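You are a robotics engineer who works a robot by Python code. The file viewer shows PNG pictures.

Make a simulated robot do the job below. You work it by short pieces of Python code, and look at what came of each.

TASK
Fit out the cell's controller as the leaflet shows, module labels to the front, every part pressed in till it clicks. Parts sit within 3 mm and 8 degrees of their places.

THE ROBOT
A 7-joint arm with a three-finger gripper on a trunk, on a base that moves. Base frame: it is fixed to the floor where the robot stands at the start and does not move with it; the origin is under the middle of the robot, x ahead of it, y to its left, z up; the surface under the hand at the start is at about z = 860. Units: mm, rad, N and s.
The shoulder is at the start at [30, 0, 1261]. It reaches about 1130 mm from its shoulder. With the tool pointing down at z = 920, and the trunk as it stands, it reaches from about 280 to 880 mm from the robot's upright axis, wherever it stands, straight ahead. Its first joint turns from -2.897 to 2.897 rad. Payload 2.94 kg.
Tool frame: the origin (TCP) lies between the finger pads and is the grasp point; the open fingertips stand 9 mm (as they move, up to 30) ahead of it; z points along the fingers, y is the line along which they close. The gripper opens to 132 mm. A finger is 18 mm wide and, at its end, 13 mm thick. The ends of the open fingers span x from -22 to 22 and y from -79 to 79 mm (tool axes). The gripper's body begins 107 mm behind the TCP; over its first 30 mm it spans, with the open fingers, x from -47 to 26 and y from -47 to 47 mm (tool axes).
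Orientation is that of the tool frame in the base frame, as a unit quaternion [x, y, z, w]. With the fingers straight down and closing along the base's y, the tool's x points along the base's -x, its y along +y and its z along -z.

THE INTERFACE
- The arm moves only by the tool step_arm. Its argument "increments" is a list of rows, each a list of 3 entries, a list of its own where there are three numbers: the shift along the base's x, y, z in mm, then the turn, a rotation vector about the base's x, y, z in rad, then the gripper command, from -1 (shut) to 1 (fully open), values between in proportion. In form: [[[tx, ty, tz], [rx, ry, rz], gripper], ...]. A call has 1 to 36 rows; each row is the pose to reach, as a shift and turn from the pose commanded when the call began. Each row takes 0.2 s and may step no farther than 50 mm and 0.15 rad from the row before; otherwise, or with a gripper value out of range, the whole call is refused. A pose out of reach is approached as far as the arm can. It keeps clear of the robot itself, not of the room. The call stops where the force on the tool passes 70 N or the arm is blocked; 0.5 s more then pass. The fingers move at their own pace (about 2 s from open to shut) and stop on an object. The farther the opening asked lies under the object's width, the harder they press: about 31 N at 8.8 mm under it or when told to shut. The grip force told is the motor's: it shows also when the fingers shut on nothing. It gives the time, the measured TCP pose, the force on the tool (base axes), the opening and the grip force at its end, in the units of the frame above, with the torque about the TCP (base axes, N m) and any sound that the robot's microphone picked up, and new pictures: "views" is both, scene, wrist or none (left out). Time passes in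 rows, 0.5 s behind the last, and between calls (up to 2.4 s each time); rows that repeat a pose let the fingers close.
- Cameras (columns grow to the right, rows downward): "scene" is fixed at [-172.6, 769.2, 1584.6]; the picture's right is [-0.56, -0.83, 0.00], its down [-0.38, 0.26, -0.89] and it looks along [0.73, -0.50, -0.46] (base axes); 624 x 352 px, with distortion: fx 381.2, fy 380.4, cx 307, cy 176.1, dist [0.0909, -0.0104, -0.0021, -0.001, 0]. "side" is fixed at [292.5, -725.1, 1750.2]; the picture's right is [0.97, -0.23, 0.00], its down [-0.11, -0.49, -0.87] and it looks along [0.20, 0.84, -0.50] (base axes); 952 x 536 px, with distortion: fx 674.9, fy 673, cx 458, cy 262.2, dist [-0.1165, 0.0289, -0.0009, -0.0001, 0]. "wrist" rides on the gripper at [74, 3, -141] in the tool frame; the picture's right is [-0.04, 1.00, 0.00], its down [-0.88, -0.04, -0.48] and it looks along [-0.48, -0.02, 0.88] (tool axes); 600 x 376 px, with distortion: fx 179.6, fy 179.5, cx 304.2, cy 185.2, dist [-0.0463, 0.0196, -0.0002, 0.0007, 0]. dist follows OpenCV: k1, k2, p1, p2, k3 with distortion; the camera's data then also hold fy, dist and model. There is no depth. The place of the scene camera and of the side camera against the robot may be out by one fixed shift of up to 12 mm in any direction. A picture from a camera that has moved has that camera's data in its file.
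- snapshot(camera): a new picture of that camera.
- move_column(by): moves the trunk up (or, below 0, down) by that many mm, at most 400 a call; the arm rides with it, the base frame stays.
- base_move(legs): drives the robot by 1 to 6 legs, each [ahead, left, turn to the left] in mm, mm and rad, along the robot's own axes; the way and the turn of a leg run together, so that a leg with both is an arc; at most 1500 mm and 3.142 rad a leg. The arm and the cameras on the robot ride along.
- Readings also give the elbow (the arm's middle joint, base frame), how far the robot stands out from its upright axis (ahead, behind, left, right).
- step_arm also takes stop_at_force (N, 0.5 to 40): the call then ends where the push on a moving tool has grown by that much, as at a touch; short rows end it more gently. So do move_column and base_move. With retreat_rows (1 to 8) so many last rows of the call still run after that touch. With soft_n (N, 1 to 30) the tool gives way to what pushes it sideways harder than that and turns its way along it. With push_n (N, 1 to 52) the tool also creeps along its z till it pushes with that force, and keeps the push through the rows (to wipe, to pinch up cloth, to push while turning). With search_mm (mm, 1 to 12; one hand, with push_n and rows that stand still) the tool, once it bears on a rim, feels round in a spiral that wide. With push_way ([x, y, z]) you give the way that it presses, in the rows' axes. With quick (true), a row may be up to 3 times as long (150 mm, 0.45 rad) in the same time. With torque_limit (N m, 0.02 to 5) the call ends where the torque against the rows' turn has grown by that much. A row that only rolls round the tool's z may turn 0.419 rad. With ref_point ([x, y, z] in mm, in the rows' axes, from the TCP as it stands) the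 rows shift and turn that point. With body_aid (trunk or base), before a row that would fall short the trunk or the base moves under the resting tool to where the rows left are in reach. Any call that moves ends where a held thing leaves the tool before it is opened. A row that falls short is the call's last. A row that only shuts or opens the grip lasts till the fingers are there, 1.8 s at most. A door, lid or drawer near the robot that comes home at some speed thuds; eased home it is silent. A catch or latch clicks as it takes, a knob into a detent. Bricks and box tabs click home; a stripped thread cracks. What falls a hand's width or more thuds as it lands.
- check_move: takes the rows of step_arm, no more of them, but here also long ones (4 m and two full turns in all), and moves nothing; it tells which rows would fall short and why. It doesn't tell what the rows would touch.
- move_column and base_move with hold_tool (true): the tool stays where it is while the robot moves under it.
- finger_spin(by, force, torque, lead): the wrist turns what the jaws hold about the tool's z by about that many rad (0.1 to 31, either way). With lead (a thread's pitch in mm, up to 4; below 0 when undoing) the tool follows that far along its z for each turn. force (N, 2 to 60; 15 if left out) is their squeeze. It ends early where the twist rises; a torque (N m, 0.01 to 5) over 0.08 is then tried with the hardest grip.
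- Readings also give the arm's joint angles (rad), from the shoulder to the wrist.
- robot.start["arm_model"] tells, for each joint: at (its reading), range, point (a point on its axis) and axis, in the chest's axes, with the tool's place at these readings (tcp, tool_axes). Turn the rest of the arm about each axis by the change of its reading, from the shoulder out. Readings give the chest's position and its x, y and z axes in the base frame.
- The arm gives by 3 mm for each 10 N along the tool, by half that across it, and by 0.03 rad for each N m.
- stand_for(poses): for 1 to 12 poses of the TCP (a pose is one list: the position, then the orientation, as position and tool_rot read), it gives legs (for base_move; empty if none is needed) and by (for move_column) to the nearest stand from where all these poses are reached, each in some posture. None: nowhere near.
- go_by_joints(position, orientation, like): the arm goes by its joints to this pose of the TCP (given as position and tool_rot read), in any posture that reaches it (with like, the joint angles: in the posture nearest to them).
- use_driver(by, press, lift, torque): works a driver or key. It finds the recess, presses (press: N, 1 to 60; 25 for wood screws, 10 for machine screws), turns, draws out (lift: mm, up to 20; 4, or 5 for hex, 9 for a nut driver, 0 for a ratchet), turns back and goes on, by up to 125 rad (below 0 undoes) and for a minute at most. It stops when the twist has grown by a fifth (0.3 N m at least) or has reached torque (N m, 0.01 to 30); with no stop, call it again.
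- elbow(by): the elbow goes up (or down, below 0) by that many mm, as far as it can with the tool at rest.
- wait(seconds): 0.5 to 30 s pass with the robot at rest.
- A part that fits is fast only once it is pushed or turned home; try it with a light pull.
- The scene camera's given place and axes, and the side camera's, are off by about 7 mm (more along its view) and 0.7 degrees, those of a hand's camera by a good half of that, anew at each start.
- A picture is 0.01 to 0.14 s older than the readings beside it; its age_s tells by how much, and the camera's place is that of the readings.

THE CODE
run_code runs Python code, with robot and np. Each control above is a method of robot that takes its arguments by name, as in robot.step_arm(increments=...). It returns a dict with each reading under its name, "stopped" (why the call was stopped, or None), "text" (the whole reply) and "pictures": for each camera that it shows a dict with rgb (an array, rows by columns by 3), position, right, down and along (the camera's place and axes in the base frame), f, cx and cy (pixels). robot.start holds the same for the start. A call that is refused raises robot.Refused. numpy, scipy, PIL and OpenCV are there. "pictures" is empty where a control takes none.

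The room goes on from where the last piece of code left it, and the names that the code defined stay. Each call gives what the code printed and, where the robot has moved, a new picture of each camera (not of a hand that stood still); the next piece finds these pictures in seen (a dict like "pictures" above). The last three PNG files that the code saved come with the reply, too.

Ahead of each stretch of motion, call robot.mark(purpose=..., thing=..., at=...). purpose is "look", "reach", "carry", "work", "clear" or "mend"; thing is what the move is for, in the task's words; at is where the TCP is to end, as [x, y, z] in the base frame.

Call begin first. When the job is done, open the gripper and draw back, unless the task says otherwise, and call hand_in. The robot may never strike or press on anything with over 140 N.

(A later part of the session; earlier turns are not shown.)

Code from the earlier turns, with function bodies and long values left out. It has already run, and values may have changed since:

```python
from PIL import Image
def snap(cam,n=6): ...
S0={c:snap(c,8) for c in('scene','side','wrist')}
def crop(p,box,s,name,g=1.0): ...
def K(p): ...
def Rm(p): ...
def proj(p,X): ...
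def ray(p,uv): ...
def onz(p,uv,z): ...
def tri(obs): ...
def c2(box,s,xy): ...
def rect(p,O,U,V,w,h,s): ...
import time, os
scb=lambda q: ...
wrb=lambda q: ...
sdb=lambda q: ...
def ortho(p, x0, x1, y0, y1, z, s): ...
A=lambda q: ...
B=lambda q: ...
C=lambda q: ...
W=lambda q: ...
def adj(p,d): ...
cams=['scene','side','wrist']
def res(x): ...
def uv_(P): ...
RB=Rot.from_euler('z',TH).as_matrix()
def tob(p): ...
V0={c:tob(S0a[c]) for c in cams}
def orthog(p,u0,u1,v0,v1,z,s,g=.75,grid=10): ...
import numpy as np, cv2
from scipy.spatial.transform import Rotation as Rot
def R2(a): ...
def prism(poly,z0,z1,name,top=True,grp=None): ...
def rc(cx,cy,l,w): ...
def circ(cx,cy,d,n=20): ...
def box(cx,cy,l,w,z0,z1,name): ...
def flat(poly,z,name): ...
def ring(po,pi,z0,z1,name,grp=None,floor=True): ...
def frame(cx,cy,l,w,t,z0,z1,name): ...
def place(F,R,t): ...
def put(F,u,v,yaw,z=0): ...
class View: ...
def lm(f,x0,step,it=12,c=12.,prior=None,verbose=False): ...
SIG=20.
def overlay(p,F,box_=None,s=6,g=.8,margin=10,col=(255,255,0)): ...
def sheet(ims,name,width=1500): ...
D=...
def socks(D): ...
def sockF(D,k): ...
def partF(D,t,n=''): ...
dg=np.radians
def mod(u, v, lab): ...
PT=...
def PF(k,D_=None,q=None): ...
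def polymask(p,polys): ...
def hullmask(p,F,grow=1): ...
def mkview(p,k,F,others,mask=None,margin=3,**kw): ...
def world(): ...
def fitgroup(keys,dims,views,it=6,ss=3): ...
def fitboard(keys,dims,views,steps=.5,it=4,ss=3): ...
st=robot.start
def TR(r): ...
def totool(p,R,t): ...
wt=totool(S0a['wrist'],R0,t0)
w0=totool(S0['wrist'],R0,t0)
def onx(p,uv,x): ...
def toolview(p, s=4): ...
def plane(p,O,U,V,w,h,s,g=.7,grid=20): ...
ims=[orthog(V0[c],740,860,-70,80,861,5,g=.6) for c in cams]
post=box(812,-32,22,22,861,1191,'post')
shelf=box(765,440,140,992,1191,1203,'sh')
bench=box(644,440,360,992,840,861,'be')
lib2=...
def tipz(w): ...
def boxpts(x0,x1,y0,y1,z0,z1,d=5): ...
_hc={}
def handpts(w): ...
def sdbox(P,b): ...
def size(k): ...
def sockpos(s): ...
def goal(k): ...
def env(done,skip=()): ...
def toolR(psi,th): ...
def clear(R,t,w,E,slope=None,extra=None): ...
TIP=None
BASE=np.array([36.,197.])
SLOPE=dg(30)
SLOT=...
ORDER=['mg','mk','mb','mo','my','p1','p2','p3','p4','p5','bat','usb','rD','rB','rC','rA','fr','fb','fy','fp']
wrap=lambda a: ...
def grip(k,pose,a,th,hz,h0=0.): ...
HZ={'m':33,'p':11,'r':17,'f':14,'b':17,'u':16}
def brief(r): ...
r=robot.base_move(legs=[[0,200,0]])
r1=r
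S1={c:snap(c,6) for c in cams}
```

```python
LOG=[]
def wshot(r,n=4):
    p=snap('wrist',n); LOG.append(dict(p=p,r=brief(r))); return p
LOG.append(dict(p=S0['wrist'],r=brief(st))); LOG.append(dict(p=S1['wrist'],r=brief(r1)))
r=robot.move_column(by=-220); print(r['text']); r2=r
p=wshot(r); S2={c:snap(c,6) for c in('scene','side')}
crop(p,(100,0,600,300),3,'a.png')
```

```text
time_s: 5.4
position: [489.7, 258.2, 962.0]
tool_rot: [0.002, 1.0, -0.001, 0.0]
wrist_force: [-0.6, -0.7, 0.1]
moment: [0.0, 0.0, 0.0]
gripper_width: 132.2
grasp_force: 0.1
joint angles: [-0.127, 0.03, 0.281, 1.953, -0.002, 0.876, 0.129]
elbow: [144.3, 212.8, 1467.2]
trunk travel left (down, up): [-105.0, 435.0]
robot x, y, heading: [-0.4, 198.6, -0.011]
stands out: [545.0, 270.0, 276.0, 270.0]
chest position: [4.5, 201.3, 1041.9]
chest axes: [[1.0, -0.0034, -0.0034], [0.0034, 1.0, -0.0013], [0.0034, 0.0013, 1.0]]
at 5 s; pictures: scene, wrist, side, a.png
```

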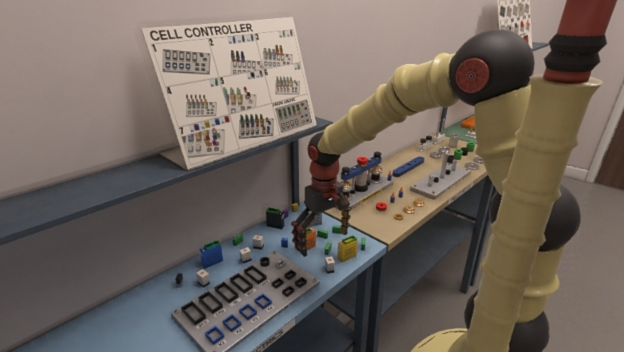

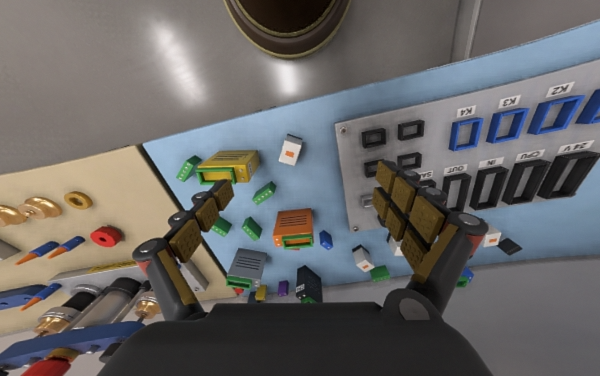

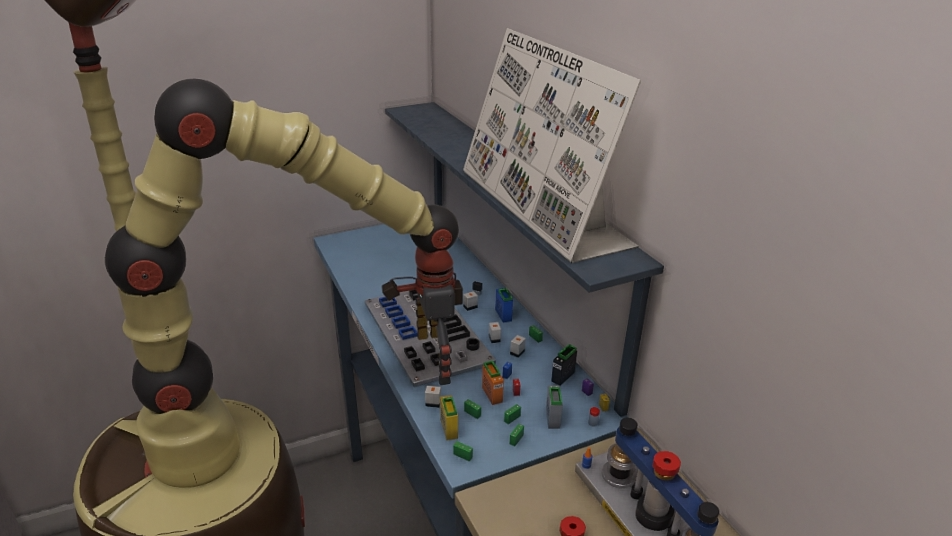

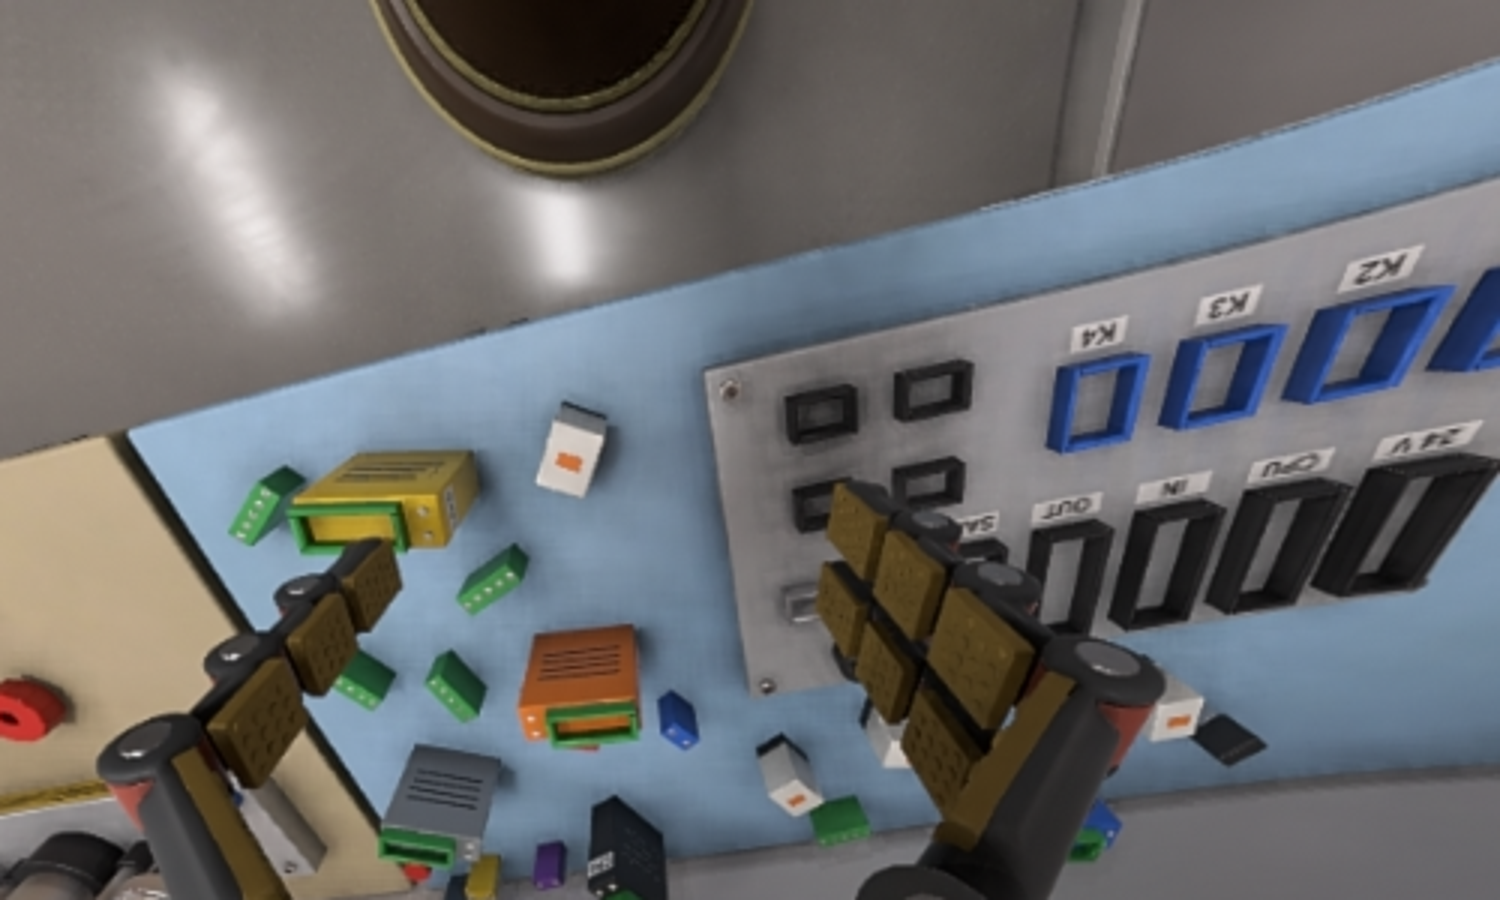

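```python
lib3=r'''
DIMS={'m':['Ml','Mw','Mh','Hl','Hw','Ht','Hh','Ho'],'p':['Pl','Pw','Ph'],'r':['Rl','Rw','Rh','Rb'],'f':['Fl','Fw','Fh'],'b':['Bd','Bh','Bc'],'u':['Ul','Uw','Uh','Ub','Ucl','Ucw'],
 'M':['ml','mw','mt','mh'],'K':['rl','rw','rt','rh'],'F':['fl','fw','ft','fh'],'U':['ul','uw','ut','uh'],'C':['cd','ct','ch']}
def localF(k,D_):
    t=k[0]
    if t.islower(): return partF(D_,t,k)
    if t=='C': return ring(circ(0,0,D_['cd']),circ(0,0,D_['cd']-2*D_['ct']),0,D_['ch'],k,5)
    d=[D_[q] for q in DIMS[t]]; return frame(0,0,d[0],d[1],d[2],0,d[3],k)
def rv(w): return cv2.Rodrigues(np.asarray(w,float))[0]
def lg(R): return Rot.from_matrix(R).as_rotvec()
def toolb(r): R,t=TR(r); return RB.T@R,RB.T@t
def camof(p,R,t): q=dict(p); q['position']=t; q['right'],q['down'],q['along']=R.T; return q   # R: camera axes as columns
def HE(G): return HE0[0]@rv(G['he'][3:]),HE0[1]+G['he'][:3]
def campose(G,vid):
    if vid in('scene','side'): R,t=FIX[vid]; d=G[vid]; return R@rv(d[3:]),t+d[:3]
    R,t=toolpose(G,vid); Rc,tc=HE(G); return R@Rc,R@tc+t
def toolpose(G,vid):
    R,t=toolb(LOG[vid]['r']); d=G.get(('e',vid),np.zeros(6)); return rv(d[3:])@R,t+d[:3]
def getD(G): return {k:(float(G[k][0]) if k in G else v) for k,v in D.items()}
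def objpose(G,k,state,Dd=None):
    Dd=Dd or getD(G)
    if k[0].isupper():
        a,b=socks(Dd)[k]; return R2(Dd['byaw']),R2(Dd['byaw'])@[a,b,0]+[Dd['bu'],Dd['bv'],Dd['zb']]
    q=G[(k,state)]
    return R2(q[2]),np.array([q[0],q[1],Dd['zt'] if state=='loose' else Dd['zb']+(Dd['Mh'] if k[0]=='p' else 0)+(q[3] if len(q)>3 else 0)])
def handmask(p,Rt,tt,w,grow=2):
    t=tipz(w); m=np.zeros(p['rgb'].shape[:2],np.uint8)
    def hull(P): 
        uv=np.clip(proj(p,np.asarray(P,float)@Rt.T+tt),-2000,2000); cv2.fillConvexPoly(m,cv2.convexHull(np.round(uv).astype(np.int32)),1)
    for x,s in((0,-1),(13,1),(-13,1)):
        hull(boxpts(x-9,x+9,s*w/2,s*(w/2+13),t-84,t,100))
        for dz in(28.5,54,79): hull([[x+dx,s*(w/2+11)+8*np.cos(a),t-dz+8*np.sin(a)] for dx in(-10,10) for a in np.arange(8)*np.pi/4])
        hull(np.r_[boxpts(x-9,x+9,s*(w/2+3),s*(w/2+19),t-86,t-72,100),boxpts(x-9,x+9,s*25,s*43,-118,-103,100)])
    m=cv2.dilate(m,np.ones((2*grow+1,)*2,np.uint8)); m[298:]=1; m[284:,380:440]=1
    return m>0
class Fac:
    def __init__(s,G,vid,p,k,state,mask,others,sig,ss=3):
        s.vid,s.k,s.state=vid,k,state; s.dims=DIMS[k[0]]; s.raw=p
        s.p=camof(p,*campose(G,vid)); Dd=getD(G); Ro,to=objpose(G,k,state,Dd); F=place(localF(k,Dd),Ro,to); s.ok=False
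        uv=proj(s.p,to+[0,0,5]); H,W=p['rgb'].shape[:2]; c=Rm(s.p)@(to-s.p['position'])
        if c[2]<30 or np.hypot(c[0],c[1])/c[2]>1.75 or not(0<uv[0]<W and 0<uv[1]<H): return
        s.v=mkview(s.p,k,F,others,mask,sig=sig,ss=ss,margin=3 if k[0].islower() else 2)
        if not s.v.ok: return
        own=hullmask(s.p,F,0)[s.v.y0:s.v.y1,s.v.x0:s.v.x1]; s.vis=(own&s.v.m).sum()/max(1,own.sum())
        s.ok=s.vis>.45
        if s.ok: s.lin(G)
    def rel(s,G,Dd):
        Rc,tc=campose(G,s.vid); Ro,to=objpose(G,s.k,s.state,Dd); return Rc.T@Ro,Rc.T@(to-tc)
    def lin(s,G):
        Dd=getD(G); s.R0,s.t0=s.rel(G,Dd); s.d0=np.array([Dd[q] for q in s.dims]); cam=camof(s.raw,np.eye(3),np.zeros(3))
        px=s.t0[2]/s.raw['f']; L=20 if s.k[0] in'mM' else 11
        st=np.r_[[.3*px]*3,[.3*px/L]*3,[.45*px]*len(s.dims)]
        def f(x):
            D2=dict(Dd); D2.update(zip(s.dims,s.d0+x[6:])); return s.v.res(place(localF(s.k,D2),s.R0@rv(x[3:6]),s.t0+s.R0@x[:3]),cam)
        r=f(0*st); J=np.array([(f(d)-f(-d))/(2*d.sum()) for d in np.diag(st)]).T
        w=1/np.sqrt(1+(r/10)**2)/SIG**2; H=J.T@(J*w[:,None]); g=J.T@(r*w); s.rms=r.std(); s.H,s.g=H,g
        e,U=np.linalg.eigh(H*np.outer(st,st)); keep=e>1e-5; s.A=(np.sqrt(e[keep])[:,None]*U[:,keep].T)/st; s.b=(U[:,keep].T@(g*st))/np.sqrt(e[keep])
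        # no patch is trusted better than a tenth of a pixel
        sc=1/np.sqrt(1+e[keep]*(.25)**2); s.A*=sc[:,None]; s.b*=sc
    def x(s,G,Dd):
        R,t=s.rel(G,Dd); return np.r_[s.R0.T@(t-s.t0),cv2.Rodrigues(s.R0.T@R)[0].ravel(),np.array([Dd[q] for q in s.dims])-s.d0]
    def r(s,G,Dd): return s.A@s.x(G,Dd)+s.b
    def keys(s):
        k=[s.vid] if isinstance(s.vid,str) else ['he',('e',s.vid)]
        t=s.k[0]; k+=s.dims
        if t.isupper(): k+=['zb','byaw']+{'M':['mu','mv','pitch'],'K':['ru','rv','pitch'],'F':['fu','fv','fdu','fdv'],'U':['uu','uv'],'C':['cu','cv']}[t]
        else: k+=[(s.k,s.state),'zt' if s.state=='loose' else 'zb']+(['Mh'] if t=='p' and s.state!='loose' else [])
        return k
def solve(G,facs,PRI,free=None,it=3):
    free=[k for k in (free or G) if k in G]; off={};n=0
    for k in free: off[k]=n; n+=len(G[k])
    for _ in range(it):
        H=np.zeros((n,n)); g=np.zeros(n); Dd=getD(G); cost=0
        for f in facs:
            ks=[k for k in dict.fromkeys(f.keys()) if k in off]
            if not ks: continue
            r=f.r(G,Dd); J=[];ix=[]
            for k in ks:
                for i in range(len(G[k])):
                    G[k][i]+=1e-4
                    if k in Dd: Dd[k]+=1e-4
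                    J.append((f.r(G,Dd)-r)/1e-4); ix.append(off[k]+i); G[k][i]-=1e-4
                    if k in Dd: Dd[k]-=1e-4
            J=np.array(J).T; w=1/np.sqrt(1+(r@r)/len(r)/9); H[np.ix_(ix,ix)]+=w*J.T@J; g[ix]+=w*J.T@r; cost+=r@r
        for k in free:
            m,sd=PRI[k]; i=np.arange(off[k],off[k]+len(G[k])); H[i,i]+=1/np.asarray(sd)**2; g[i]+=(G[k]-m)/np.asarray(sd)**2
        C=np.linalg.inv(H); dx=-C@g
        for k in free: G[k]=G[k]+dx[off[k]:off[k]+len(G[k])]
    sd=np.sqrt(np.diag(C)); return {k:sd[off[k]:off[k]+len(G[k])] for k in free},cost
def sync():
    D.update(getD(G))
    for k in PT: PT[k]=list(G[(k,'loose')])
def scene_objs(G,states):
    Dd=getD(G); o={k:place(localF(k,Dd),*objpose(G,k,s,Dd)) for k,s in states.items() if s}
    o.update({k:place(localF(k,Dd),*objpose(G,k,None,Dd)) for k in socks(Dd)}); return o
def addview(vid,p,states,mask=None,sig=.6,only=None,maxd=1e9):
    cam=camof(p,*campose(G,vid))
    if not isinstance(vid,str):
        hm=handmask(cam,*toolpose(G,vid),LOG[vid]['r']['gripper_width']); mask=hm if mask is None else mask|hm
    o=scene_objs(G,states); out=[]; full={SLOT[k] for k,s in states.items() if s=='in'}
    for k in o:
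        if only is not None and k not in only: continue
        if k in full or np.linalg.norm(o[k][0][0][0]-cam['position'])>maxd: continue
        if k[0]=='m' and states[k]=='in' and any(states.get(q)=='in' and SLOT[q]=='H'+SLOT[k][1] for q in states): continue
        oth={a:b for a,b in o.items() if not(k in SLOT and states[k]=='in' and SLOT[k]=='H'+SLOT.get(a,'xx')[1:] and a[0]=='m')}
        f=Fac(G,vid,p,k,states.get(k),mask,oth,sig)
        if f.ok: out.append(f)
    return out
def newwrist(vid,sd=(.4,.4,.4,.002,.002,.002)):
    G[('e',vid)]=np.zeros(6); PRI[('e',vid)]=(np.zeros(6),np.array(sd))
'''
exec(lib3)
HE0=(Rm(w0).T,np.array([74.,3.3,-140.6]))
FIX={c:(Rm(tob(S0[c])).T,tob(S0[c])['position']) for c in('scene','side')}
G={};PRI={}
for c in('scene','side'):
    G[c]=np.r_[V0[c]['position']-FIX[c][1],lg(FIX[c][0].T@Rm(V0[c]).T)]; PRI[c]=(np.zeros(6),np.r_[[10]*3,[.012]*3])
G['he']=np.r_[wt['position']-HE0[1],lg(HE0[0].T@Rm(wt).T)]; PRI['he']=(np.zeros(6),np.r_[[3]*3,[.008]*3])
for k in D:
    if k not in('bu','bv'): G[k]=np.array([float(D[k])]); PRI[k]=(G[k].copy(),np.array([.02 if k=='byaw' else 10 if k in('zt','zb','mu','mv','ru','rv','fu','fv','uu','uv','cu','cv') else 2]))
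for k in PT: G[(k,'loose')]=np.array(PT[k],float); PRI[(k,'loose')]=(np.array(PT[k],float),np.array([10,10,.001 if k=='bat' else .3]))
newwrist(0,(2,2,.5,.002,.002,.004)); newwrist(1); newwrist(2)
STATE={k:'loose' for k in PT}
def showw(vid,name,box_=(100,30,600,330),s=3,states=None,extra=[]):
    cam=camof(LOG[vid]['p'],*campose(G,vid)); o=scene_objs(G,states or STATE); hm=handmask(cam,*toolpose(G,vid),LOG[vid]['r']['gripper_width'])
    o={k:F for k,F in o.items() if (lambda c:c[2]>20 and np.hypot(c[0],c[1])/c[2]<2)(Rm(cam)@(F[0][0][0]-cam['position']))}
    a=overlay(cam,sum(o.values(),[])+extra,box_,s=s,g=.9); e=cv2.resize(hm[box_[1]:box_[3],box_[0]:box_[2]].astype(np.uint8),None,fx=s,fy=s,interpolation=cv2.INTER_NEAREST)
    a[cv2.morphologyEx(e,cv2.MORPH_GRADIENT,np.ones((2,2),np.uint8))>0]=(255,0,255)
    if name: Image.fromarray(a).save(name)
    return a
showw(1,'a.png');showw(2,'b.png');
```

```text
at 5 s; pictures: a.png, b.png
```

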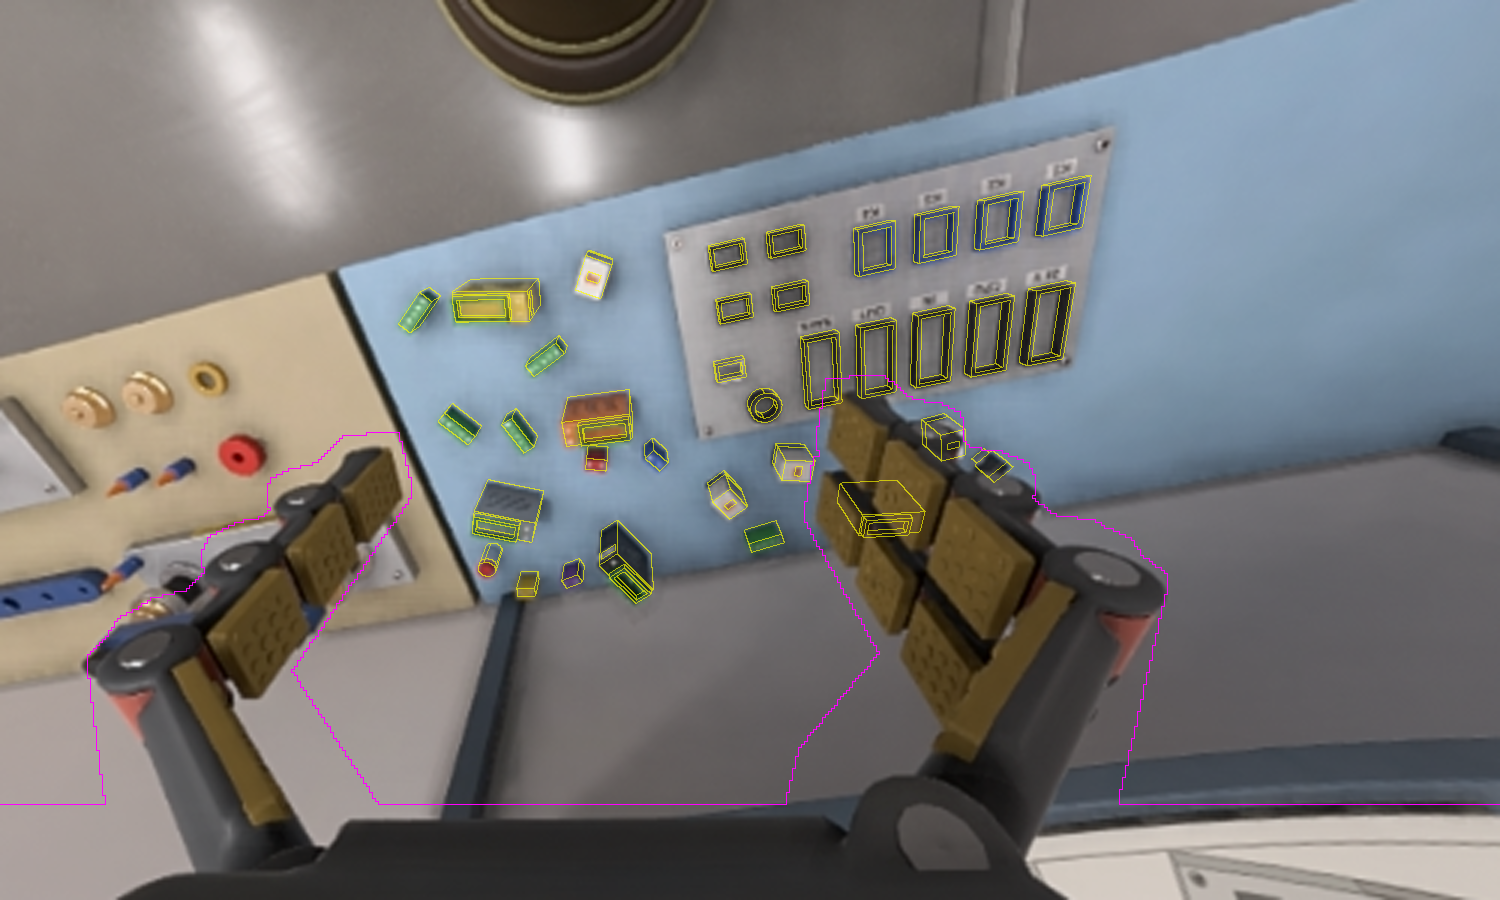

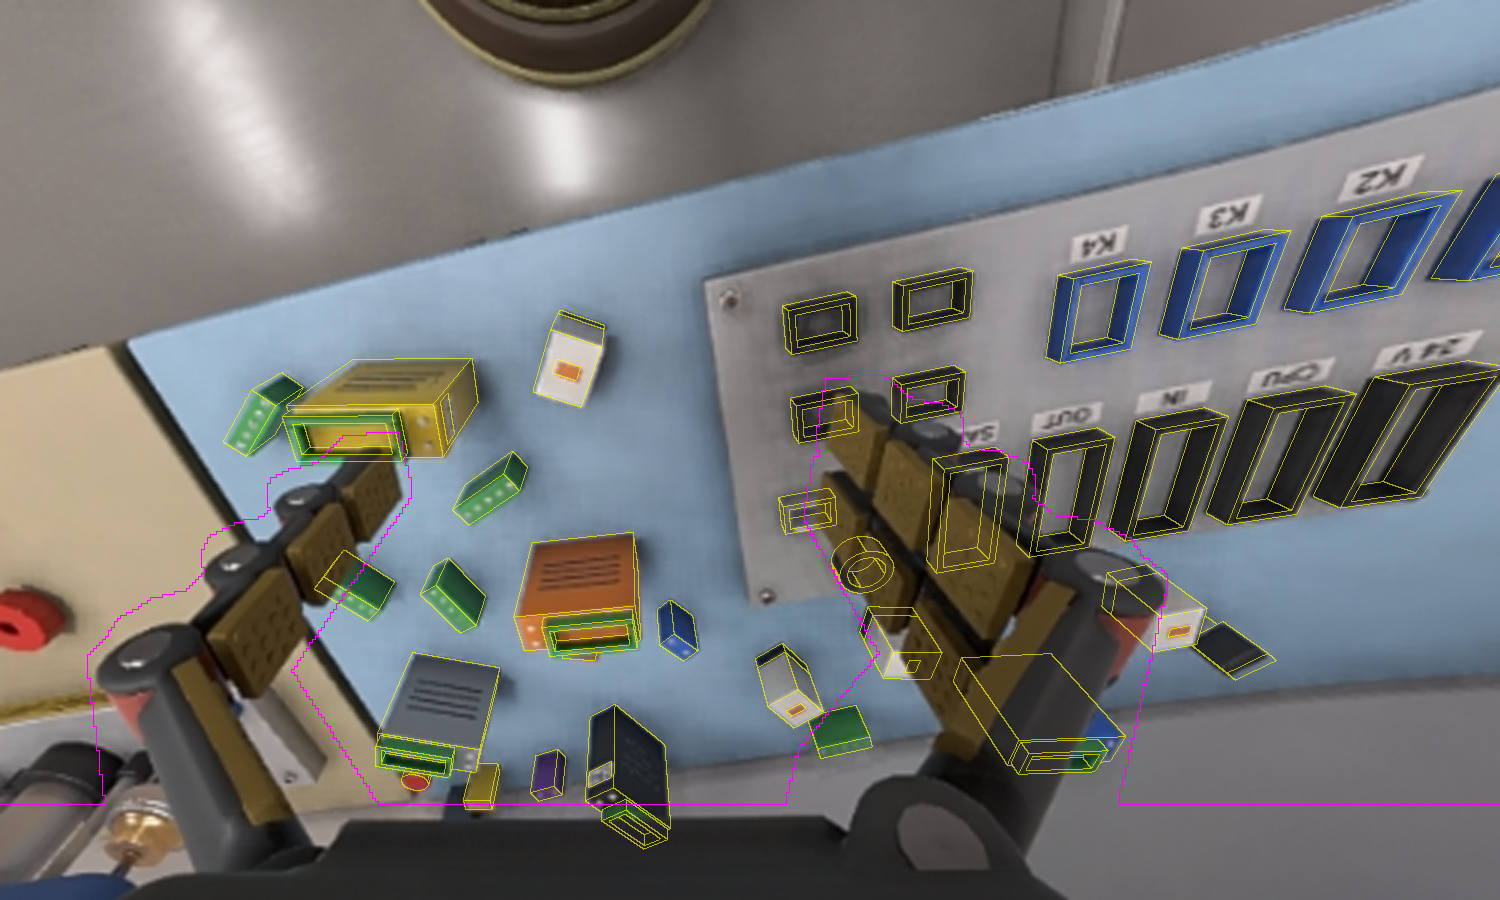

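```python
t=time.time()
def build0():
    F=[]
    F+=addview('scene',S1['scene'],STATE,sig=.8); F+=addview('side',S1['side'],STATE,sig=.6)
    for i in range(3): F+=addview(i,LOG[i]['p'],STATE,sig=.6)
    return F
for it in range(3):
    FAC=build0(); sd,cost=solve(G,FAC,PRI,it=2); sync()
    print(len(FAC),round(cost),round(np.mean([f.rms for f in FAC]),2),round(time.time()-t))
np.set_printoptions(suppress=True,linewidth=170,precision=3)
def report():
    for k in G:
        if k in('he','scene','side') or (isinstance(k,tuple) and k[0]=='e'): print(k,np.round(G[k][:3],2),np.round(G[k][3:]*1000,1),'sd',np.round(sd[k][:3],2) if k in sd else '')
    print({k:round(v,2) for k,v in D.items()},np.degrees(D['byaw']))
report()
```

```text
155 795 7.98 16
155 718 7.06 32
155 677 6.63 46
scene [-5.08 -1.93  2.99] [4.1 2.2 6.9] sd [2.9  2.88 2.71]
side [ 2.7  -4.15  1.15] [-4.5  8.1  2.5] sd [3.96 2.29 2.65]
he [3.31 2.01 0.66] [ -1.7  -6.8 -10. ] sd [1.65 1.7  2.57]
('e', 0) [-0.49  0.45 -0.36] [-1.2 -1.2 -2.5] sd [0.83 0.39 0.31]
('e', 1) [-0.16  0.5  -0.51] [0.2 1.5 1. ] sd [0.32 0.3  0.27]
('e', 2) [ 0.13 -0.47  0.73] [ 0.2 -0.5 -0.1] sd [0.31 0.3  0.26]
{'bu': 588, 'bv': 373.5, 'byaw': 0.0, 'zb': 874.59, 'zt': 863.0, 'pitch': 45.74, 'mu': 45.97, 'mv': 128.16, 'ml': 62.21, 'mw': 28.38, 'mt': 2.15, 'mh': 11.96, 'ru': -43.45, 'rv': 128.34, 'rl': 34.85, 'rw': 27.74, 'rt': 3.27, 'rh': 9.18, 'fu': -21.68, 'fv': -75.51, 'fdu': 41.8, 'fdv': 44.73, 'fl': 18.37, 'fw': 26.43, 'ft': 2.45, 'fh': 9.85, 'uu': 28.27, 'uv': -130.41, 'ul': 16.04, 'uw': 24.96, 'ut': 2.6, 'uh': 9.2, 'cu': 67.19, 'cv': -105.37, 'cd': 27.34, 'ct': 3.75, 'ch': 13.0, 'Ml': 55.34, 'Mw': 21.5, 'Mh': 57.07, 'Hl': 40.78, 'Hw': 18.46, 'Ht': 2.85, 'Hh': 6.16, 'Ho': 6.09, 'Pl': 33.45, 'Pw': 11.69, 'Ph': 23.14, 'Rl': 27.29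, 'Rw': 20.28, 'Rh': 34.83, 'Rb': 7.75, 'Fl': 19.21, 'Fw': 11.59, 'Fh': 26.93, 'Bd': 17.82, 'Bh': 32.7, 'Bc': 5.54, 'Ul': 21.06, 'Uw': 6.32, 'Uh': 32.23, 'Ub': 11.37, 'Ucl': 16.71, 'Ucw': 8.62} 0.07551514739338148
at 5 s; pictures: none, as the robot has not moved
```

```python
lib4=r'''
def Rq(q): return toolR(q[3],q[4])@rv([q[5],0,0])
def toq(R,t,w,near=np.pi):
    x=R[:,0]; psi=np.arctan2(x[1],x[0]); psi=near+wrap(psi-near); th=-np.arcsin(x[2]); ro=lg(toolR(psi,th).T@R)[0]
    return np.r_[t,psi,th,ro,w]
def curve(Q,blend,vel,n=60):
    "polyline with rounded corners; vel: mm a row on each leg"
    Q=[np.array(q,float) for q in Q]; pts=[Q[0]]; V=[vel[0]]
    ln=lambda a,b:max(np.linalg.norm(a[:3]-b[:3]),1e-6)
    cur=Q[0]
    for i in range(1,len(Q)):
        if i<len(Q)-1 and blend[i-1]>0:
            b=blend[i-1]; f0=min(b/ln(Q[i],Q[i-1]),.5); f1=min(b/ln(Q[i],Q[i+1]),.5)
            A_=Q[i]+(Q[i-1]-Q[i])*f0; B_=Q[i]+(Q[i+1]-Q[i])*f1
        else: A_=B_=Q[i]
        for s in np.linspace(0,1,n)[1:]: pts.append(cur+(A_-cur)*s); V.append(vel[i-1])
        if A_ is not B_:
            for s in np.linspace(0,1,n//2)[1:]: pts.append((1-s)**2*A_+2*s*(1-s)*Q[i]+s*s*B_); V.append(vel[i-1]*(1-s)+vel[i]*s)
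        cur=B_
    return np.array(pts),np.array(V,float)
def timed(P,V,acc=11.,wmax=.125):
    d=np.diff(P,axis=0); dp=np.linalg.norm(d[:,:3],axis=1); da=np.linalg.norm(d[:,3:6],axis=1)
    ds=np.maximum(np.maximum(dp,da*42/wmax),1e-9); v=np.r_[0,np.minimum(V[1:]*ds/np.maximum(dp,1e-9),42)]; v[-1]=0
    for i in range(1,len(v)): v[i]=min(v[i],np.sqrt(v[i-1]**2+2*acc*ds[i-1]))
    for i in range(len(v)-2,-1,-1): v[i]=min(v[i],np.sqrt(v[i+1]**2+2*acc*ds[i]))
    T=np.r_[0,np.cumsum(2*ds/np.maximum(v[1:]+v[:-1],1e-6))]; n=max(1,int(np.ceil(T[-1]))); ts=np.linspace(0,T[-1],n+1)[1:]
    return np.stack([np.interp(ts,T,P[:,j]) for j in range(P.shape[1])],1)
def torows(Qs,q0):
    R0=Rq(q0); return [[(RB@(q[:3]-q0[:3])).tolist(),(RB@lg(Rq(q)@R0.T)).tolist(),float(np.clip(q[6]/66.-1,-1,1))] for q in Qs]
def scan(Qs,E,extra=None,w=None,every=1):
    best=[(99,'',0)]*4
    for i,q in list(enumerate(Qs))[::every]:
        for j,c in enumerate(clear(Rq(q),q[:3],q[6] if w is None else w,E,extra=extra)):
            if c[0]<best[j][0]: best[j]=(c[0],c[1],i)
    return best
def meas(r,near=None): return toq(*toolb(r),r['gripper_width'],CUR[3] if near is None else near)
def fmt(q): return '[%.1f %.1f %.1f | %.1f %.1f %.1f | %.1f]'%(*q[:3],*np.degrees(q[3:6]),q[6])
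def run(Qs,quiet=False,**kw):
    "sends the rows; CUR is the pose last commanded"
    global CUR,LAST
    Qs=np.array(Qs); assert len(Qs)<=36,len(Qs)
    r=robot.step_arm(increments=torows(Qs,CUR),**kw); LAST=r; m=meas(r,Qs[-1][3])
    if r['stopped'] or 'push_n' in kw or 'soft_n' in kw: CUR=np.r_[m[:6],Qs[-1][6]]
    else: CUR=Qs[-1].copy()
    extra=[l for l in r['text'].split('\n') if l.split(':')[0] not in KNOWN]
    if not quiet: print('t %.1f'%r['time_s'],'aim',fmt(Qs[-1]),'at',fmt(m),'F',np.round(RB.T@r['wrist_force'],1),'M',np.round(RB.T@r['moment'],2),'grip',r['grasp_force'],r['stopped'] or '',extra or '')
    return r
KNOWN=['time_s','position','tool_rot','wrist_force','moment','gripper_width','grasp_force','joint angles','elbow','trunk travel left (down, up)','robot x, y, heading','stands out','chest position','chest axes']
def mark(purpose,k,q): robot.mark(purpose=purpose,thing=NAME[k],at=[round(float(a),1) for a in RB@q[:3]])
def gq(k,pose,gp,near=np.pi):
    R,t,wd=grip(k,pose,dg(gp['a']),dg(gp['th']),gp['hz'],gp.get('h0',0.)); return toq(R,t,wd,near)
def loosepose(k): return [PT[k][0],PT[k][1],D['zt'],PT[k][2]]
def sh(q,d=(0,0,0),back=0,w=None):
    q=np.array(q,float); q[:3]+=np.array(d,float)-back*Rq(q)[:,2]
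    if w is not None: q[6]=w
    return q
'''
exec(lib4)
NAME={'mg':'grey 24 V module','mk':'black CPU module','mb':'blue IN module','mo':'orange OUT module','my':'yellow SAFE module','bat':'battery','usb':'memory stick','fr':'red fuse','fb':'blue fuse','fy':'yellow fuse','fp':'purple fuse'}
NAME.update({k:'green terminal plug' for k in PT if k[0]=='p'}); NAME.update({k:'relay' for k in PT if k[0]=='r'})
CUR=np.r_[0,0,0,np.pi,0,0,0]; CUR=meas(r2); LAST=r2; print(fmt(CUR))
BASE=(RB.T@[0,199,0])[:2]; SLOPE=dg(40); DONE=[]
GP={'mg':dict(a=270,th=20,hz=30)}
k='mg'; qg=gq(k,loosepose(k),GP[k]); print(fmt(qg))
qh=sh(qg,back=52,w=qg[6]+16)
v1=(CUR*.55+qh*.45); v1[2]=1000; v1[6]=qh[6]
v2=sh(qh,(-12,6,0),back=22)
P_,V_=curve([CUR,v1,v2,qh],[80,25],[40,40,15]); Qs=timed(P_,V_); Qs[:,6]=qh[6]
print(len(Qs),fmt(qh),scan(Qs,env(DONE)),scan(Qs[:5],env(DONE),w=132))
print(robot.check_move(increments=torows(Qs,CUR))['text'])
```

```text
[528.4 165.0 962.0 | 169.3 0.0 0.1 | 132.2]
[696.9 23.2 920.5 | 154.6 20.0 0.0 | 55.3]
10 [680.8 30.8 969.3 | 154.6 20.0 0.0 | 71.3] [(17.0, 'my', 1), (52.1, 'shelf', 7), (46.5, 'shelf', 9), (99, '', 0)] [(28.6, 'my', 0), (73.1, 'shelf', 4), (84.6, 'shelf', 4), (99, '', 0)]
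every row is in reach
at 5 s; pictures: scene, wrist, side
```

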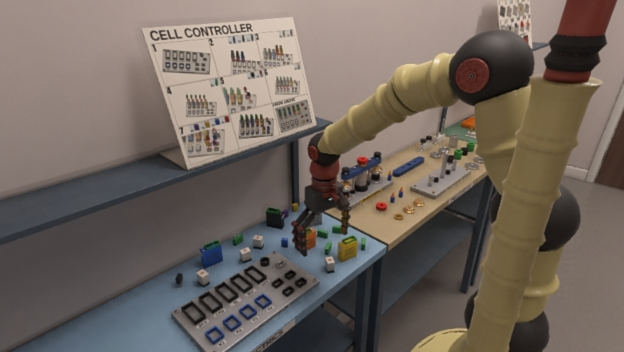

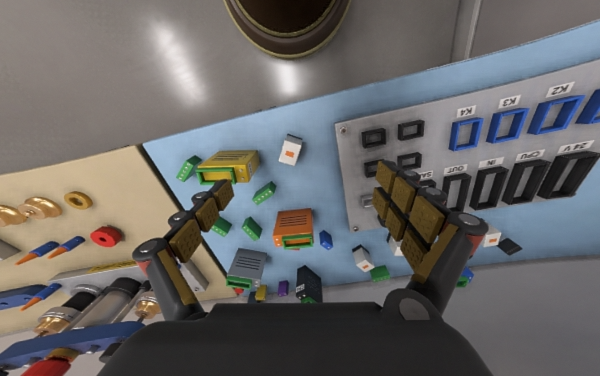

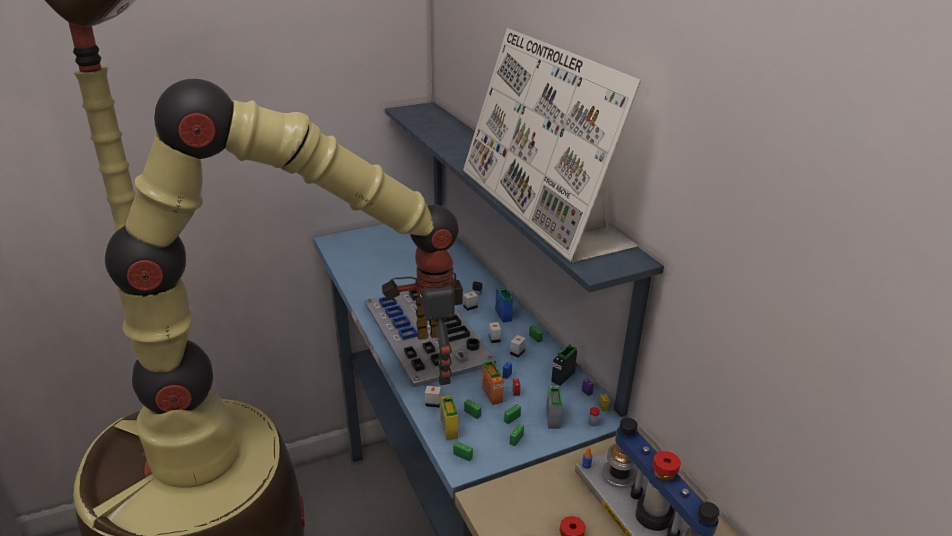

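```python
mark('reach','mg',qg)
r=run(Qs); print(r['joint angles'],r['elbow'],r['trunk travel left (down, up)'])
p=wshot(r); vid=len(LOG)-1; newwrist(vid); showw(vid,'a.png',(150,60,450,330),5);
```

```text
t 8.6 aim [680.8 30.8 969.3 | 154.6 20.0 0.0 | 71.3] at [679.3 30.5 971.4 | 154.6 19.9 -0.2 | 71.7] F [ 0.4  0.3 -0.5] M [0.   0.02 0.01] grip 0.0  ["joints allow a turn about the tool's z of: [2.618, -3.316]"]
[0.042, 0.192, 0.291, 1.73, -0.127, 0.586, 0.309] [210.7, 193.9, 1438.4] [-105.0, 435.0]
at 9 s; pictures: scene, wrist, side, a.png
```

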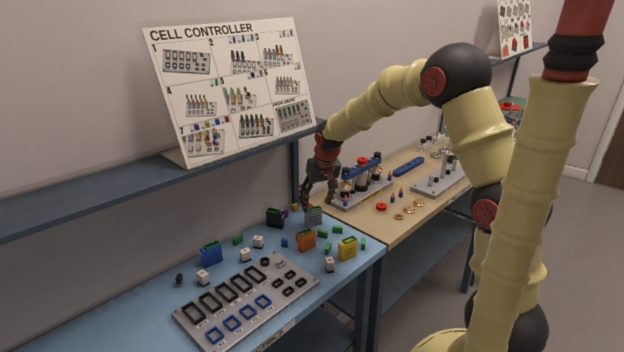

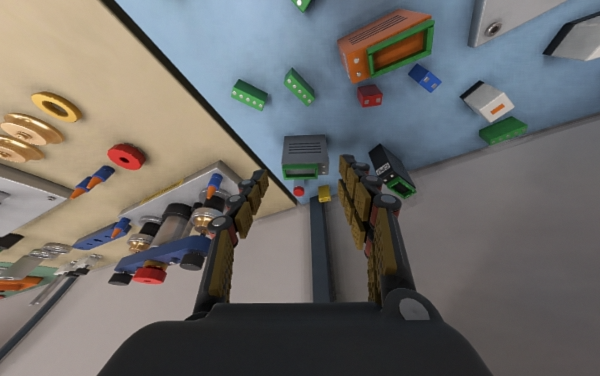

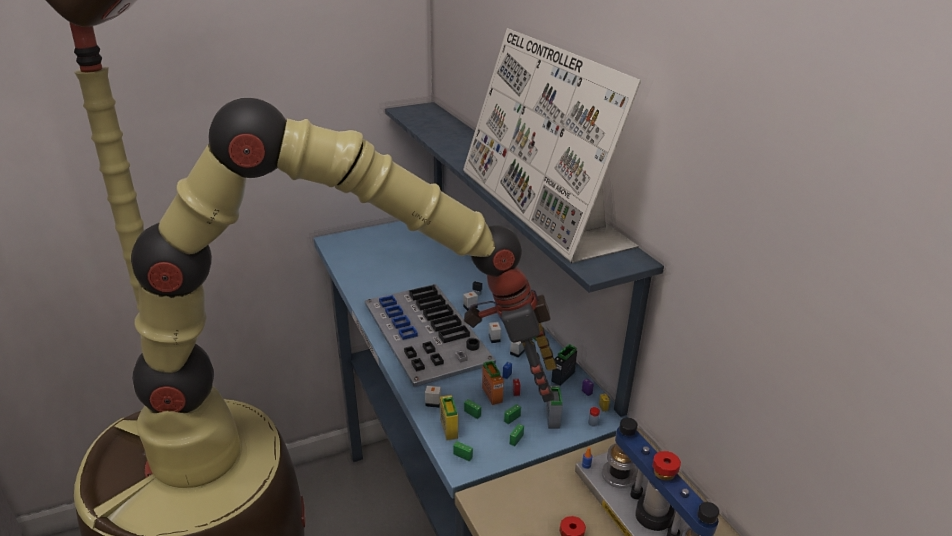

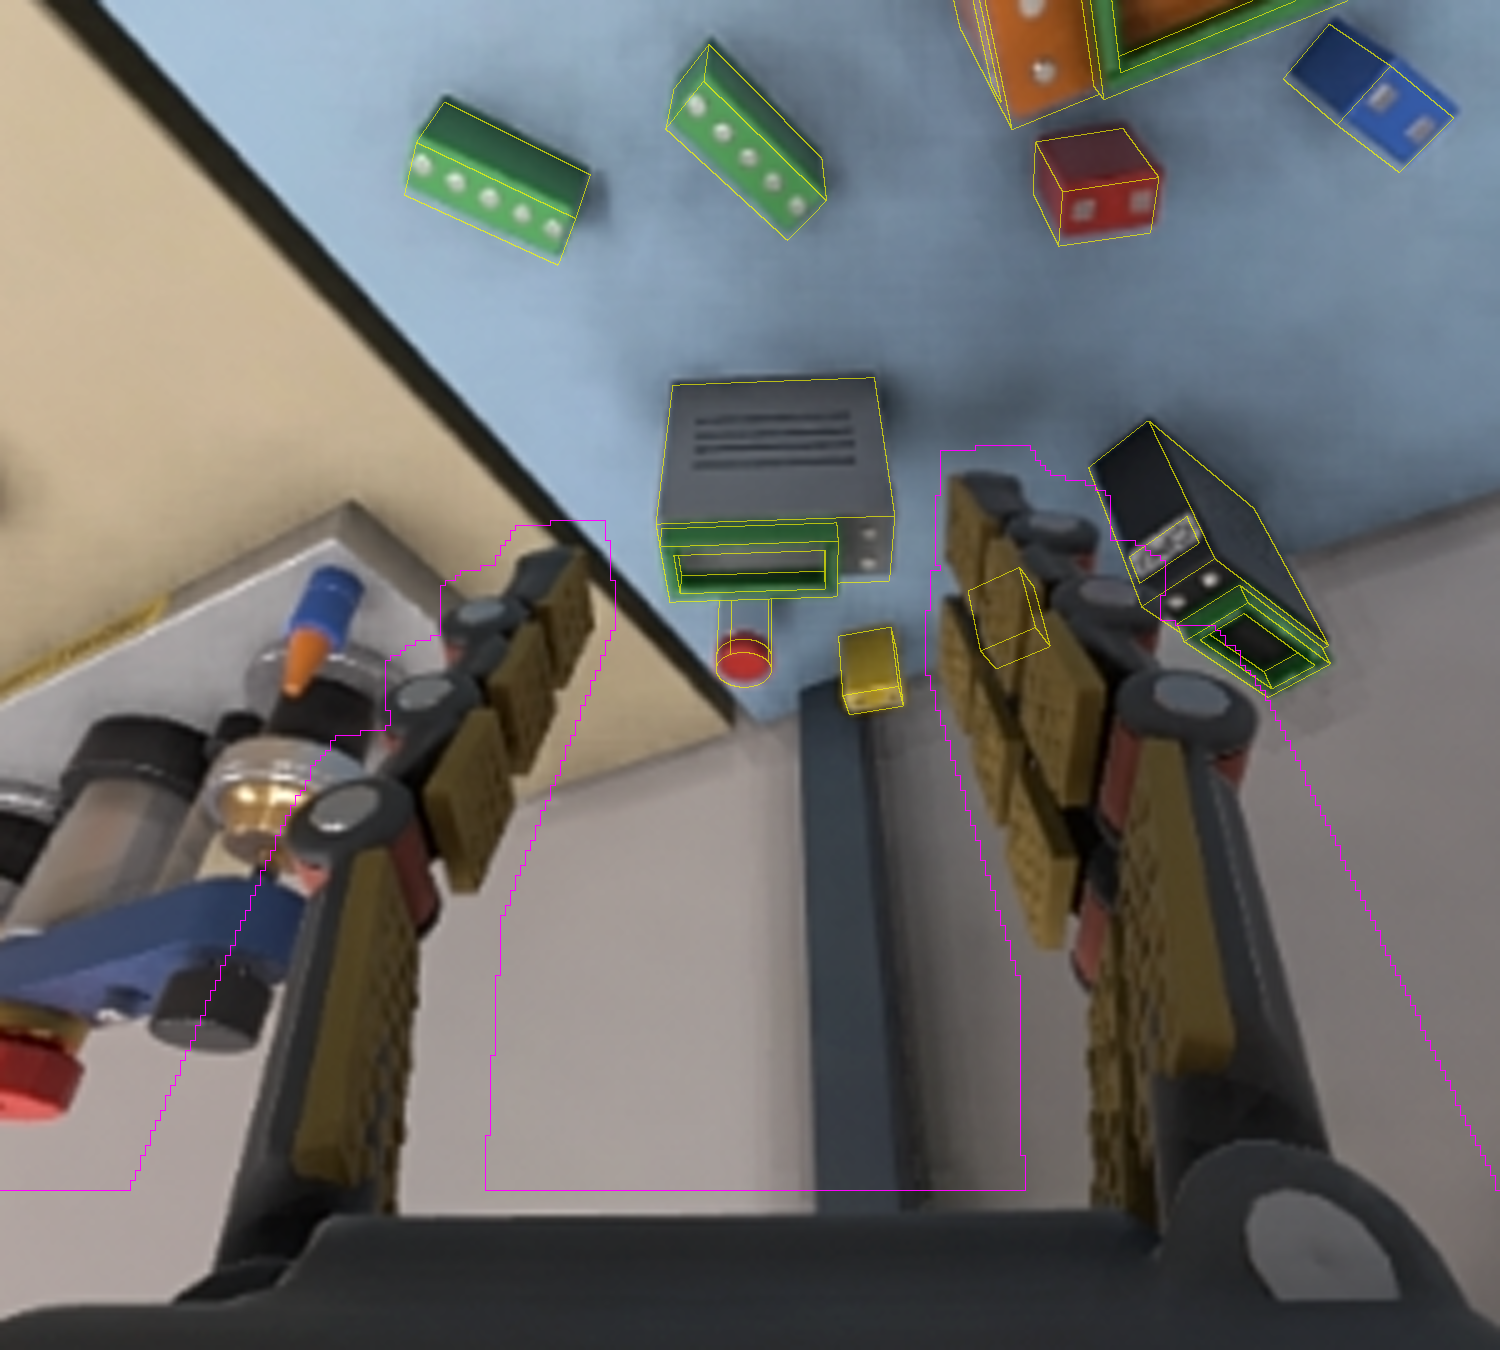

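```python
for q,val in(('pitch',46),('fdu',42),('fdv',45)): PRI[q]=(np.array([float(val)]),np.array([.1]))
for it in range(3):
    new=addview(vid,p,STATE,maxd=330); sd,cost=solve(G,FAC+new,PRI,it=2); sync(); print(len(new),round(cost),[(f.k,round(f.rms,1)) for f in new] if it==2 else '')
FAC+=new; report()
def wtool(p): Rc,tc=HE(G); return camof(p,Rc,tc)
sheet([plane(wtool(p),[22,-70,-90],[0,1,0],[0,0,1],140,130,5,grid=10),plane(wtool(p),[9,-70,-90],[0,1,0],[0,0,1],140,130,5,grid=10)],'a.png')
S3={c:snap(c,6) for c in('scene','side')}
def fingersF(w,t=None):
    t=tipz(w) if t is None else t; F=[]
    for i,(x,s) in enumerate(((0,-1),(13,1),(-13,1))): F+=box(x,s*(w/2+6.5),18,13,t-84,t,'fi%d'%i)+[(np.c_[rc(x,s*(w/2+6.5),18,13)[::-1],np.full(4,t-84)],'x')]
    return F+box(0,0,52,94,-168,-107,'palm')+[(np.c_[rc(0,0,52,94)[::-1],np.full(4,-168)],'pb')]
Rt,tt=toolpose(G,vid); cs=camof(S3['side'],*campose(G,'side'))
a=overlay(cs,place(fingersF(71.7),Rt,tt)+PF('mg'),(460,215,590,435),s=6,g=.6)
c=(proj(cs,tt-268*Rt[:,2])-[460-.5,215-.5])*6; rr=44*cs['f']/np.linalg.norm(tt-268*Rt[:,2]-cs['position'])*6; cv2.circle(a,tuple(int(x) for x in c),int(rr),(0,255,255),1)
Image.fromarray(a).save('b.png')
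```

```text
10 869 
10 893 
10 874 [('mg', np.float64(8.7)), ('mk', np.float64(10.9)), ('mo', np.float64(9.4)), ('p3', np.float64(12.0)), ('p4', np.float64(13.5)), ('rC', np.float64(11.5)), ('fy', np.float64(12.0)), ('fb', np.float64(10.7)), ('fr', np.float64(8.1)), ('bat', np.float64(17.3))]
scene [-4.69 -1.61  1.3 ] [3.7 2.  6.7] sd [2.17 2.01 1.81]
side [ 3.39 -3.9  -1.28] [-4.2  7.8  2.7] sd [2.1  1.71 1.68]
he [2.76 2.26 2.77] [ -0.6  -5.5 -10.4] sd [1.05 1.52 1.57]
('e', 0) [-0.4   0.52 -0.43] [-1.8 -1.6 -3.1] sd [0.58 0.38 0.3 ]
('e', 1) [-0.13  0.51 -0.47] [-0.2  1.2  0.4] sd [0.31 0.29 0.26]
('e', 2) [ 0.   -0.29  0.81] [-0.6 -1.  -0.7] sd [0.3  0.28 0.24]
('e', 3) [ 0.07 -0.23 -0.06] [1.5 1.  1.9] sd [0.38 0.35 0.33]
{'bu': 588, 'bv': 373.5, 'byaw': 0.0, 'zb': 872.52, 'zt': 860.79, 'pitch': 45.77, 'mu': 46.22, 'mv': 128.88, 'ml': 62.2, 'mw': 28.39, 'mt': 2.15, 'mh': 11.95, 'ru': -43.2, 'rv': 129.05, 'rl': 34.85, 'rw': 27.75, 'rt': 3.26, 'rh': 9.18, 'fu': -21.35, 'fv': -74.83, 'fdu': 41.9, 'fdv': 44.89, 'fl': 18.38, 'fw': 26.44, 'ft': 2.46, 'fh': 9.82, 'uu': 28.54, 'uv': -129.79, 'ul': 16.05, 'uw': 24.98, 'ut': 2.61, 'uh': 9.16, 'cu': 67.45, 'cv': -104.74, 'cd': 27.36, 'ct': 3.78, 'ch': 12.95, 'Ml': 55.43, 'Mw': 21.62, 'Mh': 57.13, 'Hl': 40.75, 'Hw': 18.34, 'Ht': 2.79, 'Hh': 6.38, 'Ho': 6.15, 'Pl': 33.6, 'Pw': 11.68, 'Ph': 23.2, 'Rl': 27.44, 'Rw': 20.29, 'Rh': 34.87, 'Rb': 7.83, 'Fl': 19.46, 'Fw': 11.49, 'Fh': 26.99, 'Bd': 17.43, 'Bh': 32.37, 'Bc': 6.09, 'Ul': 21.06, 'Uw': 6.32, 'Uh': 32.35, 'Ub': 11.47, 'Ucl': 16.69, 'Ucw': 8.61} 0.0834296188235581
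at 9 s; pictures: a.png, b.png
```

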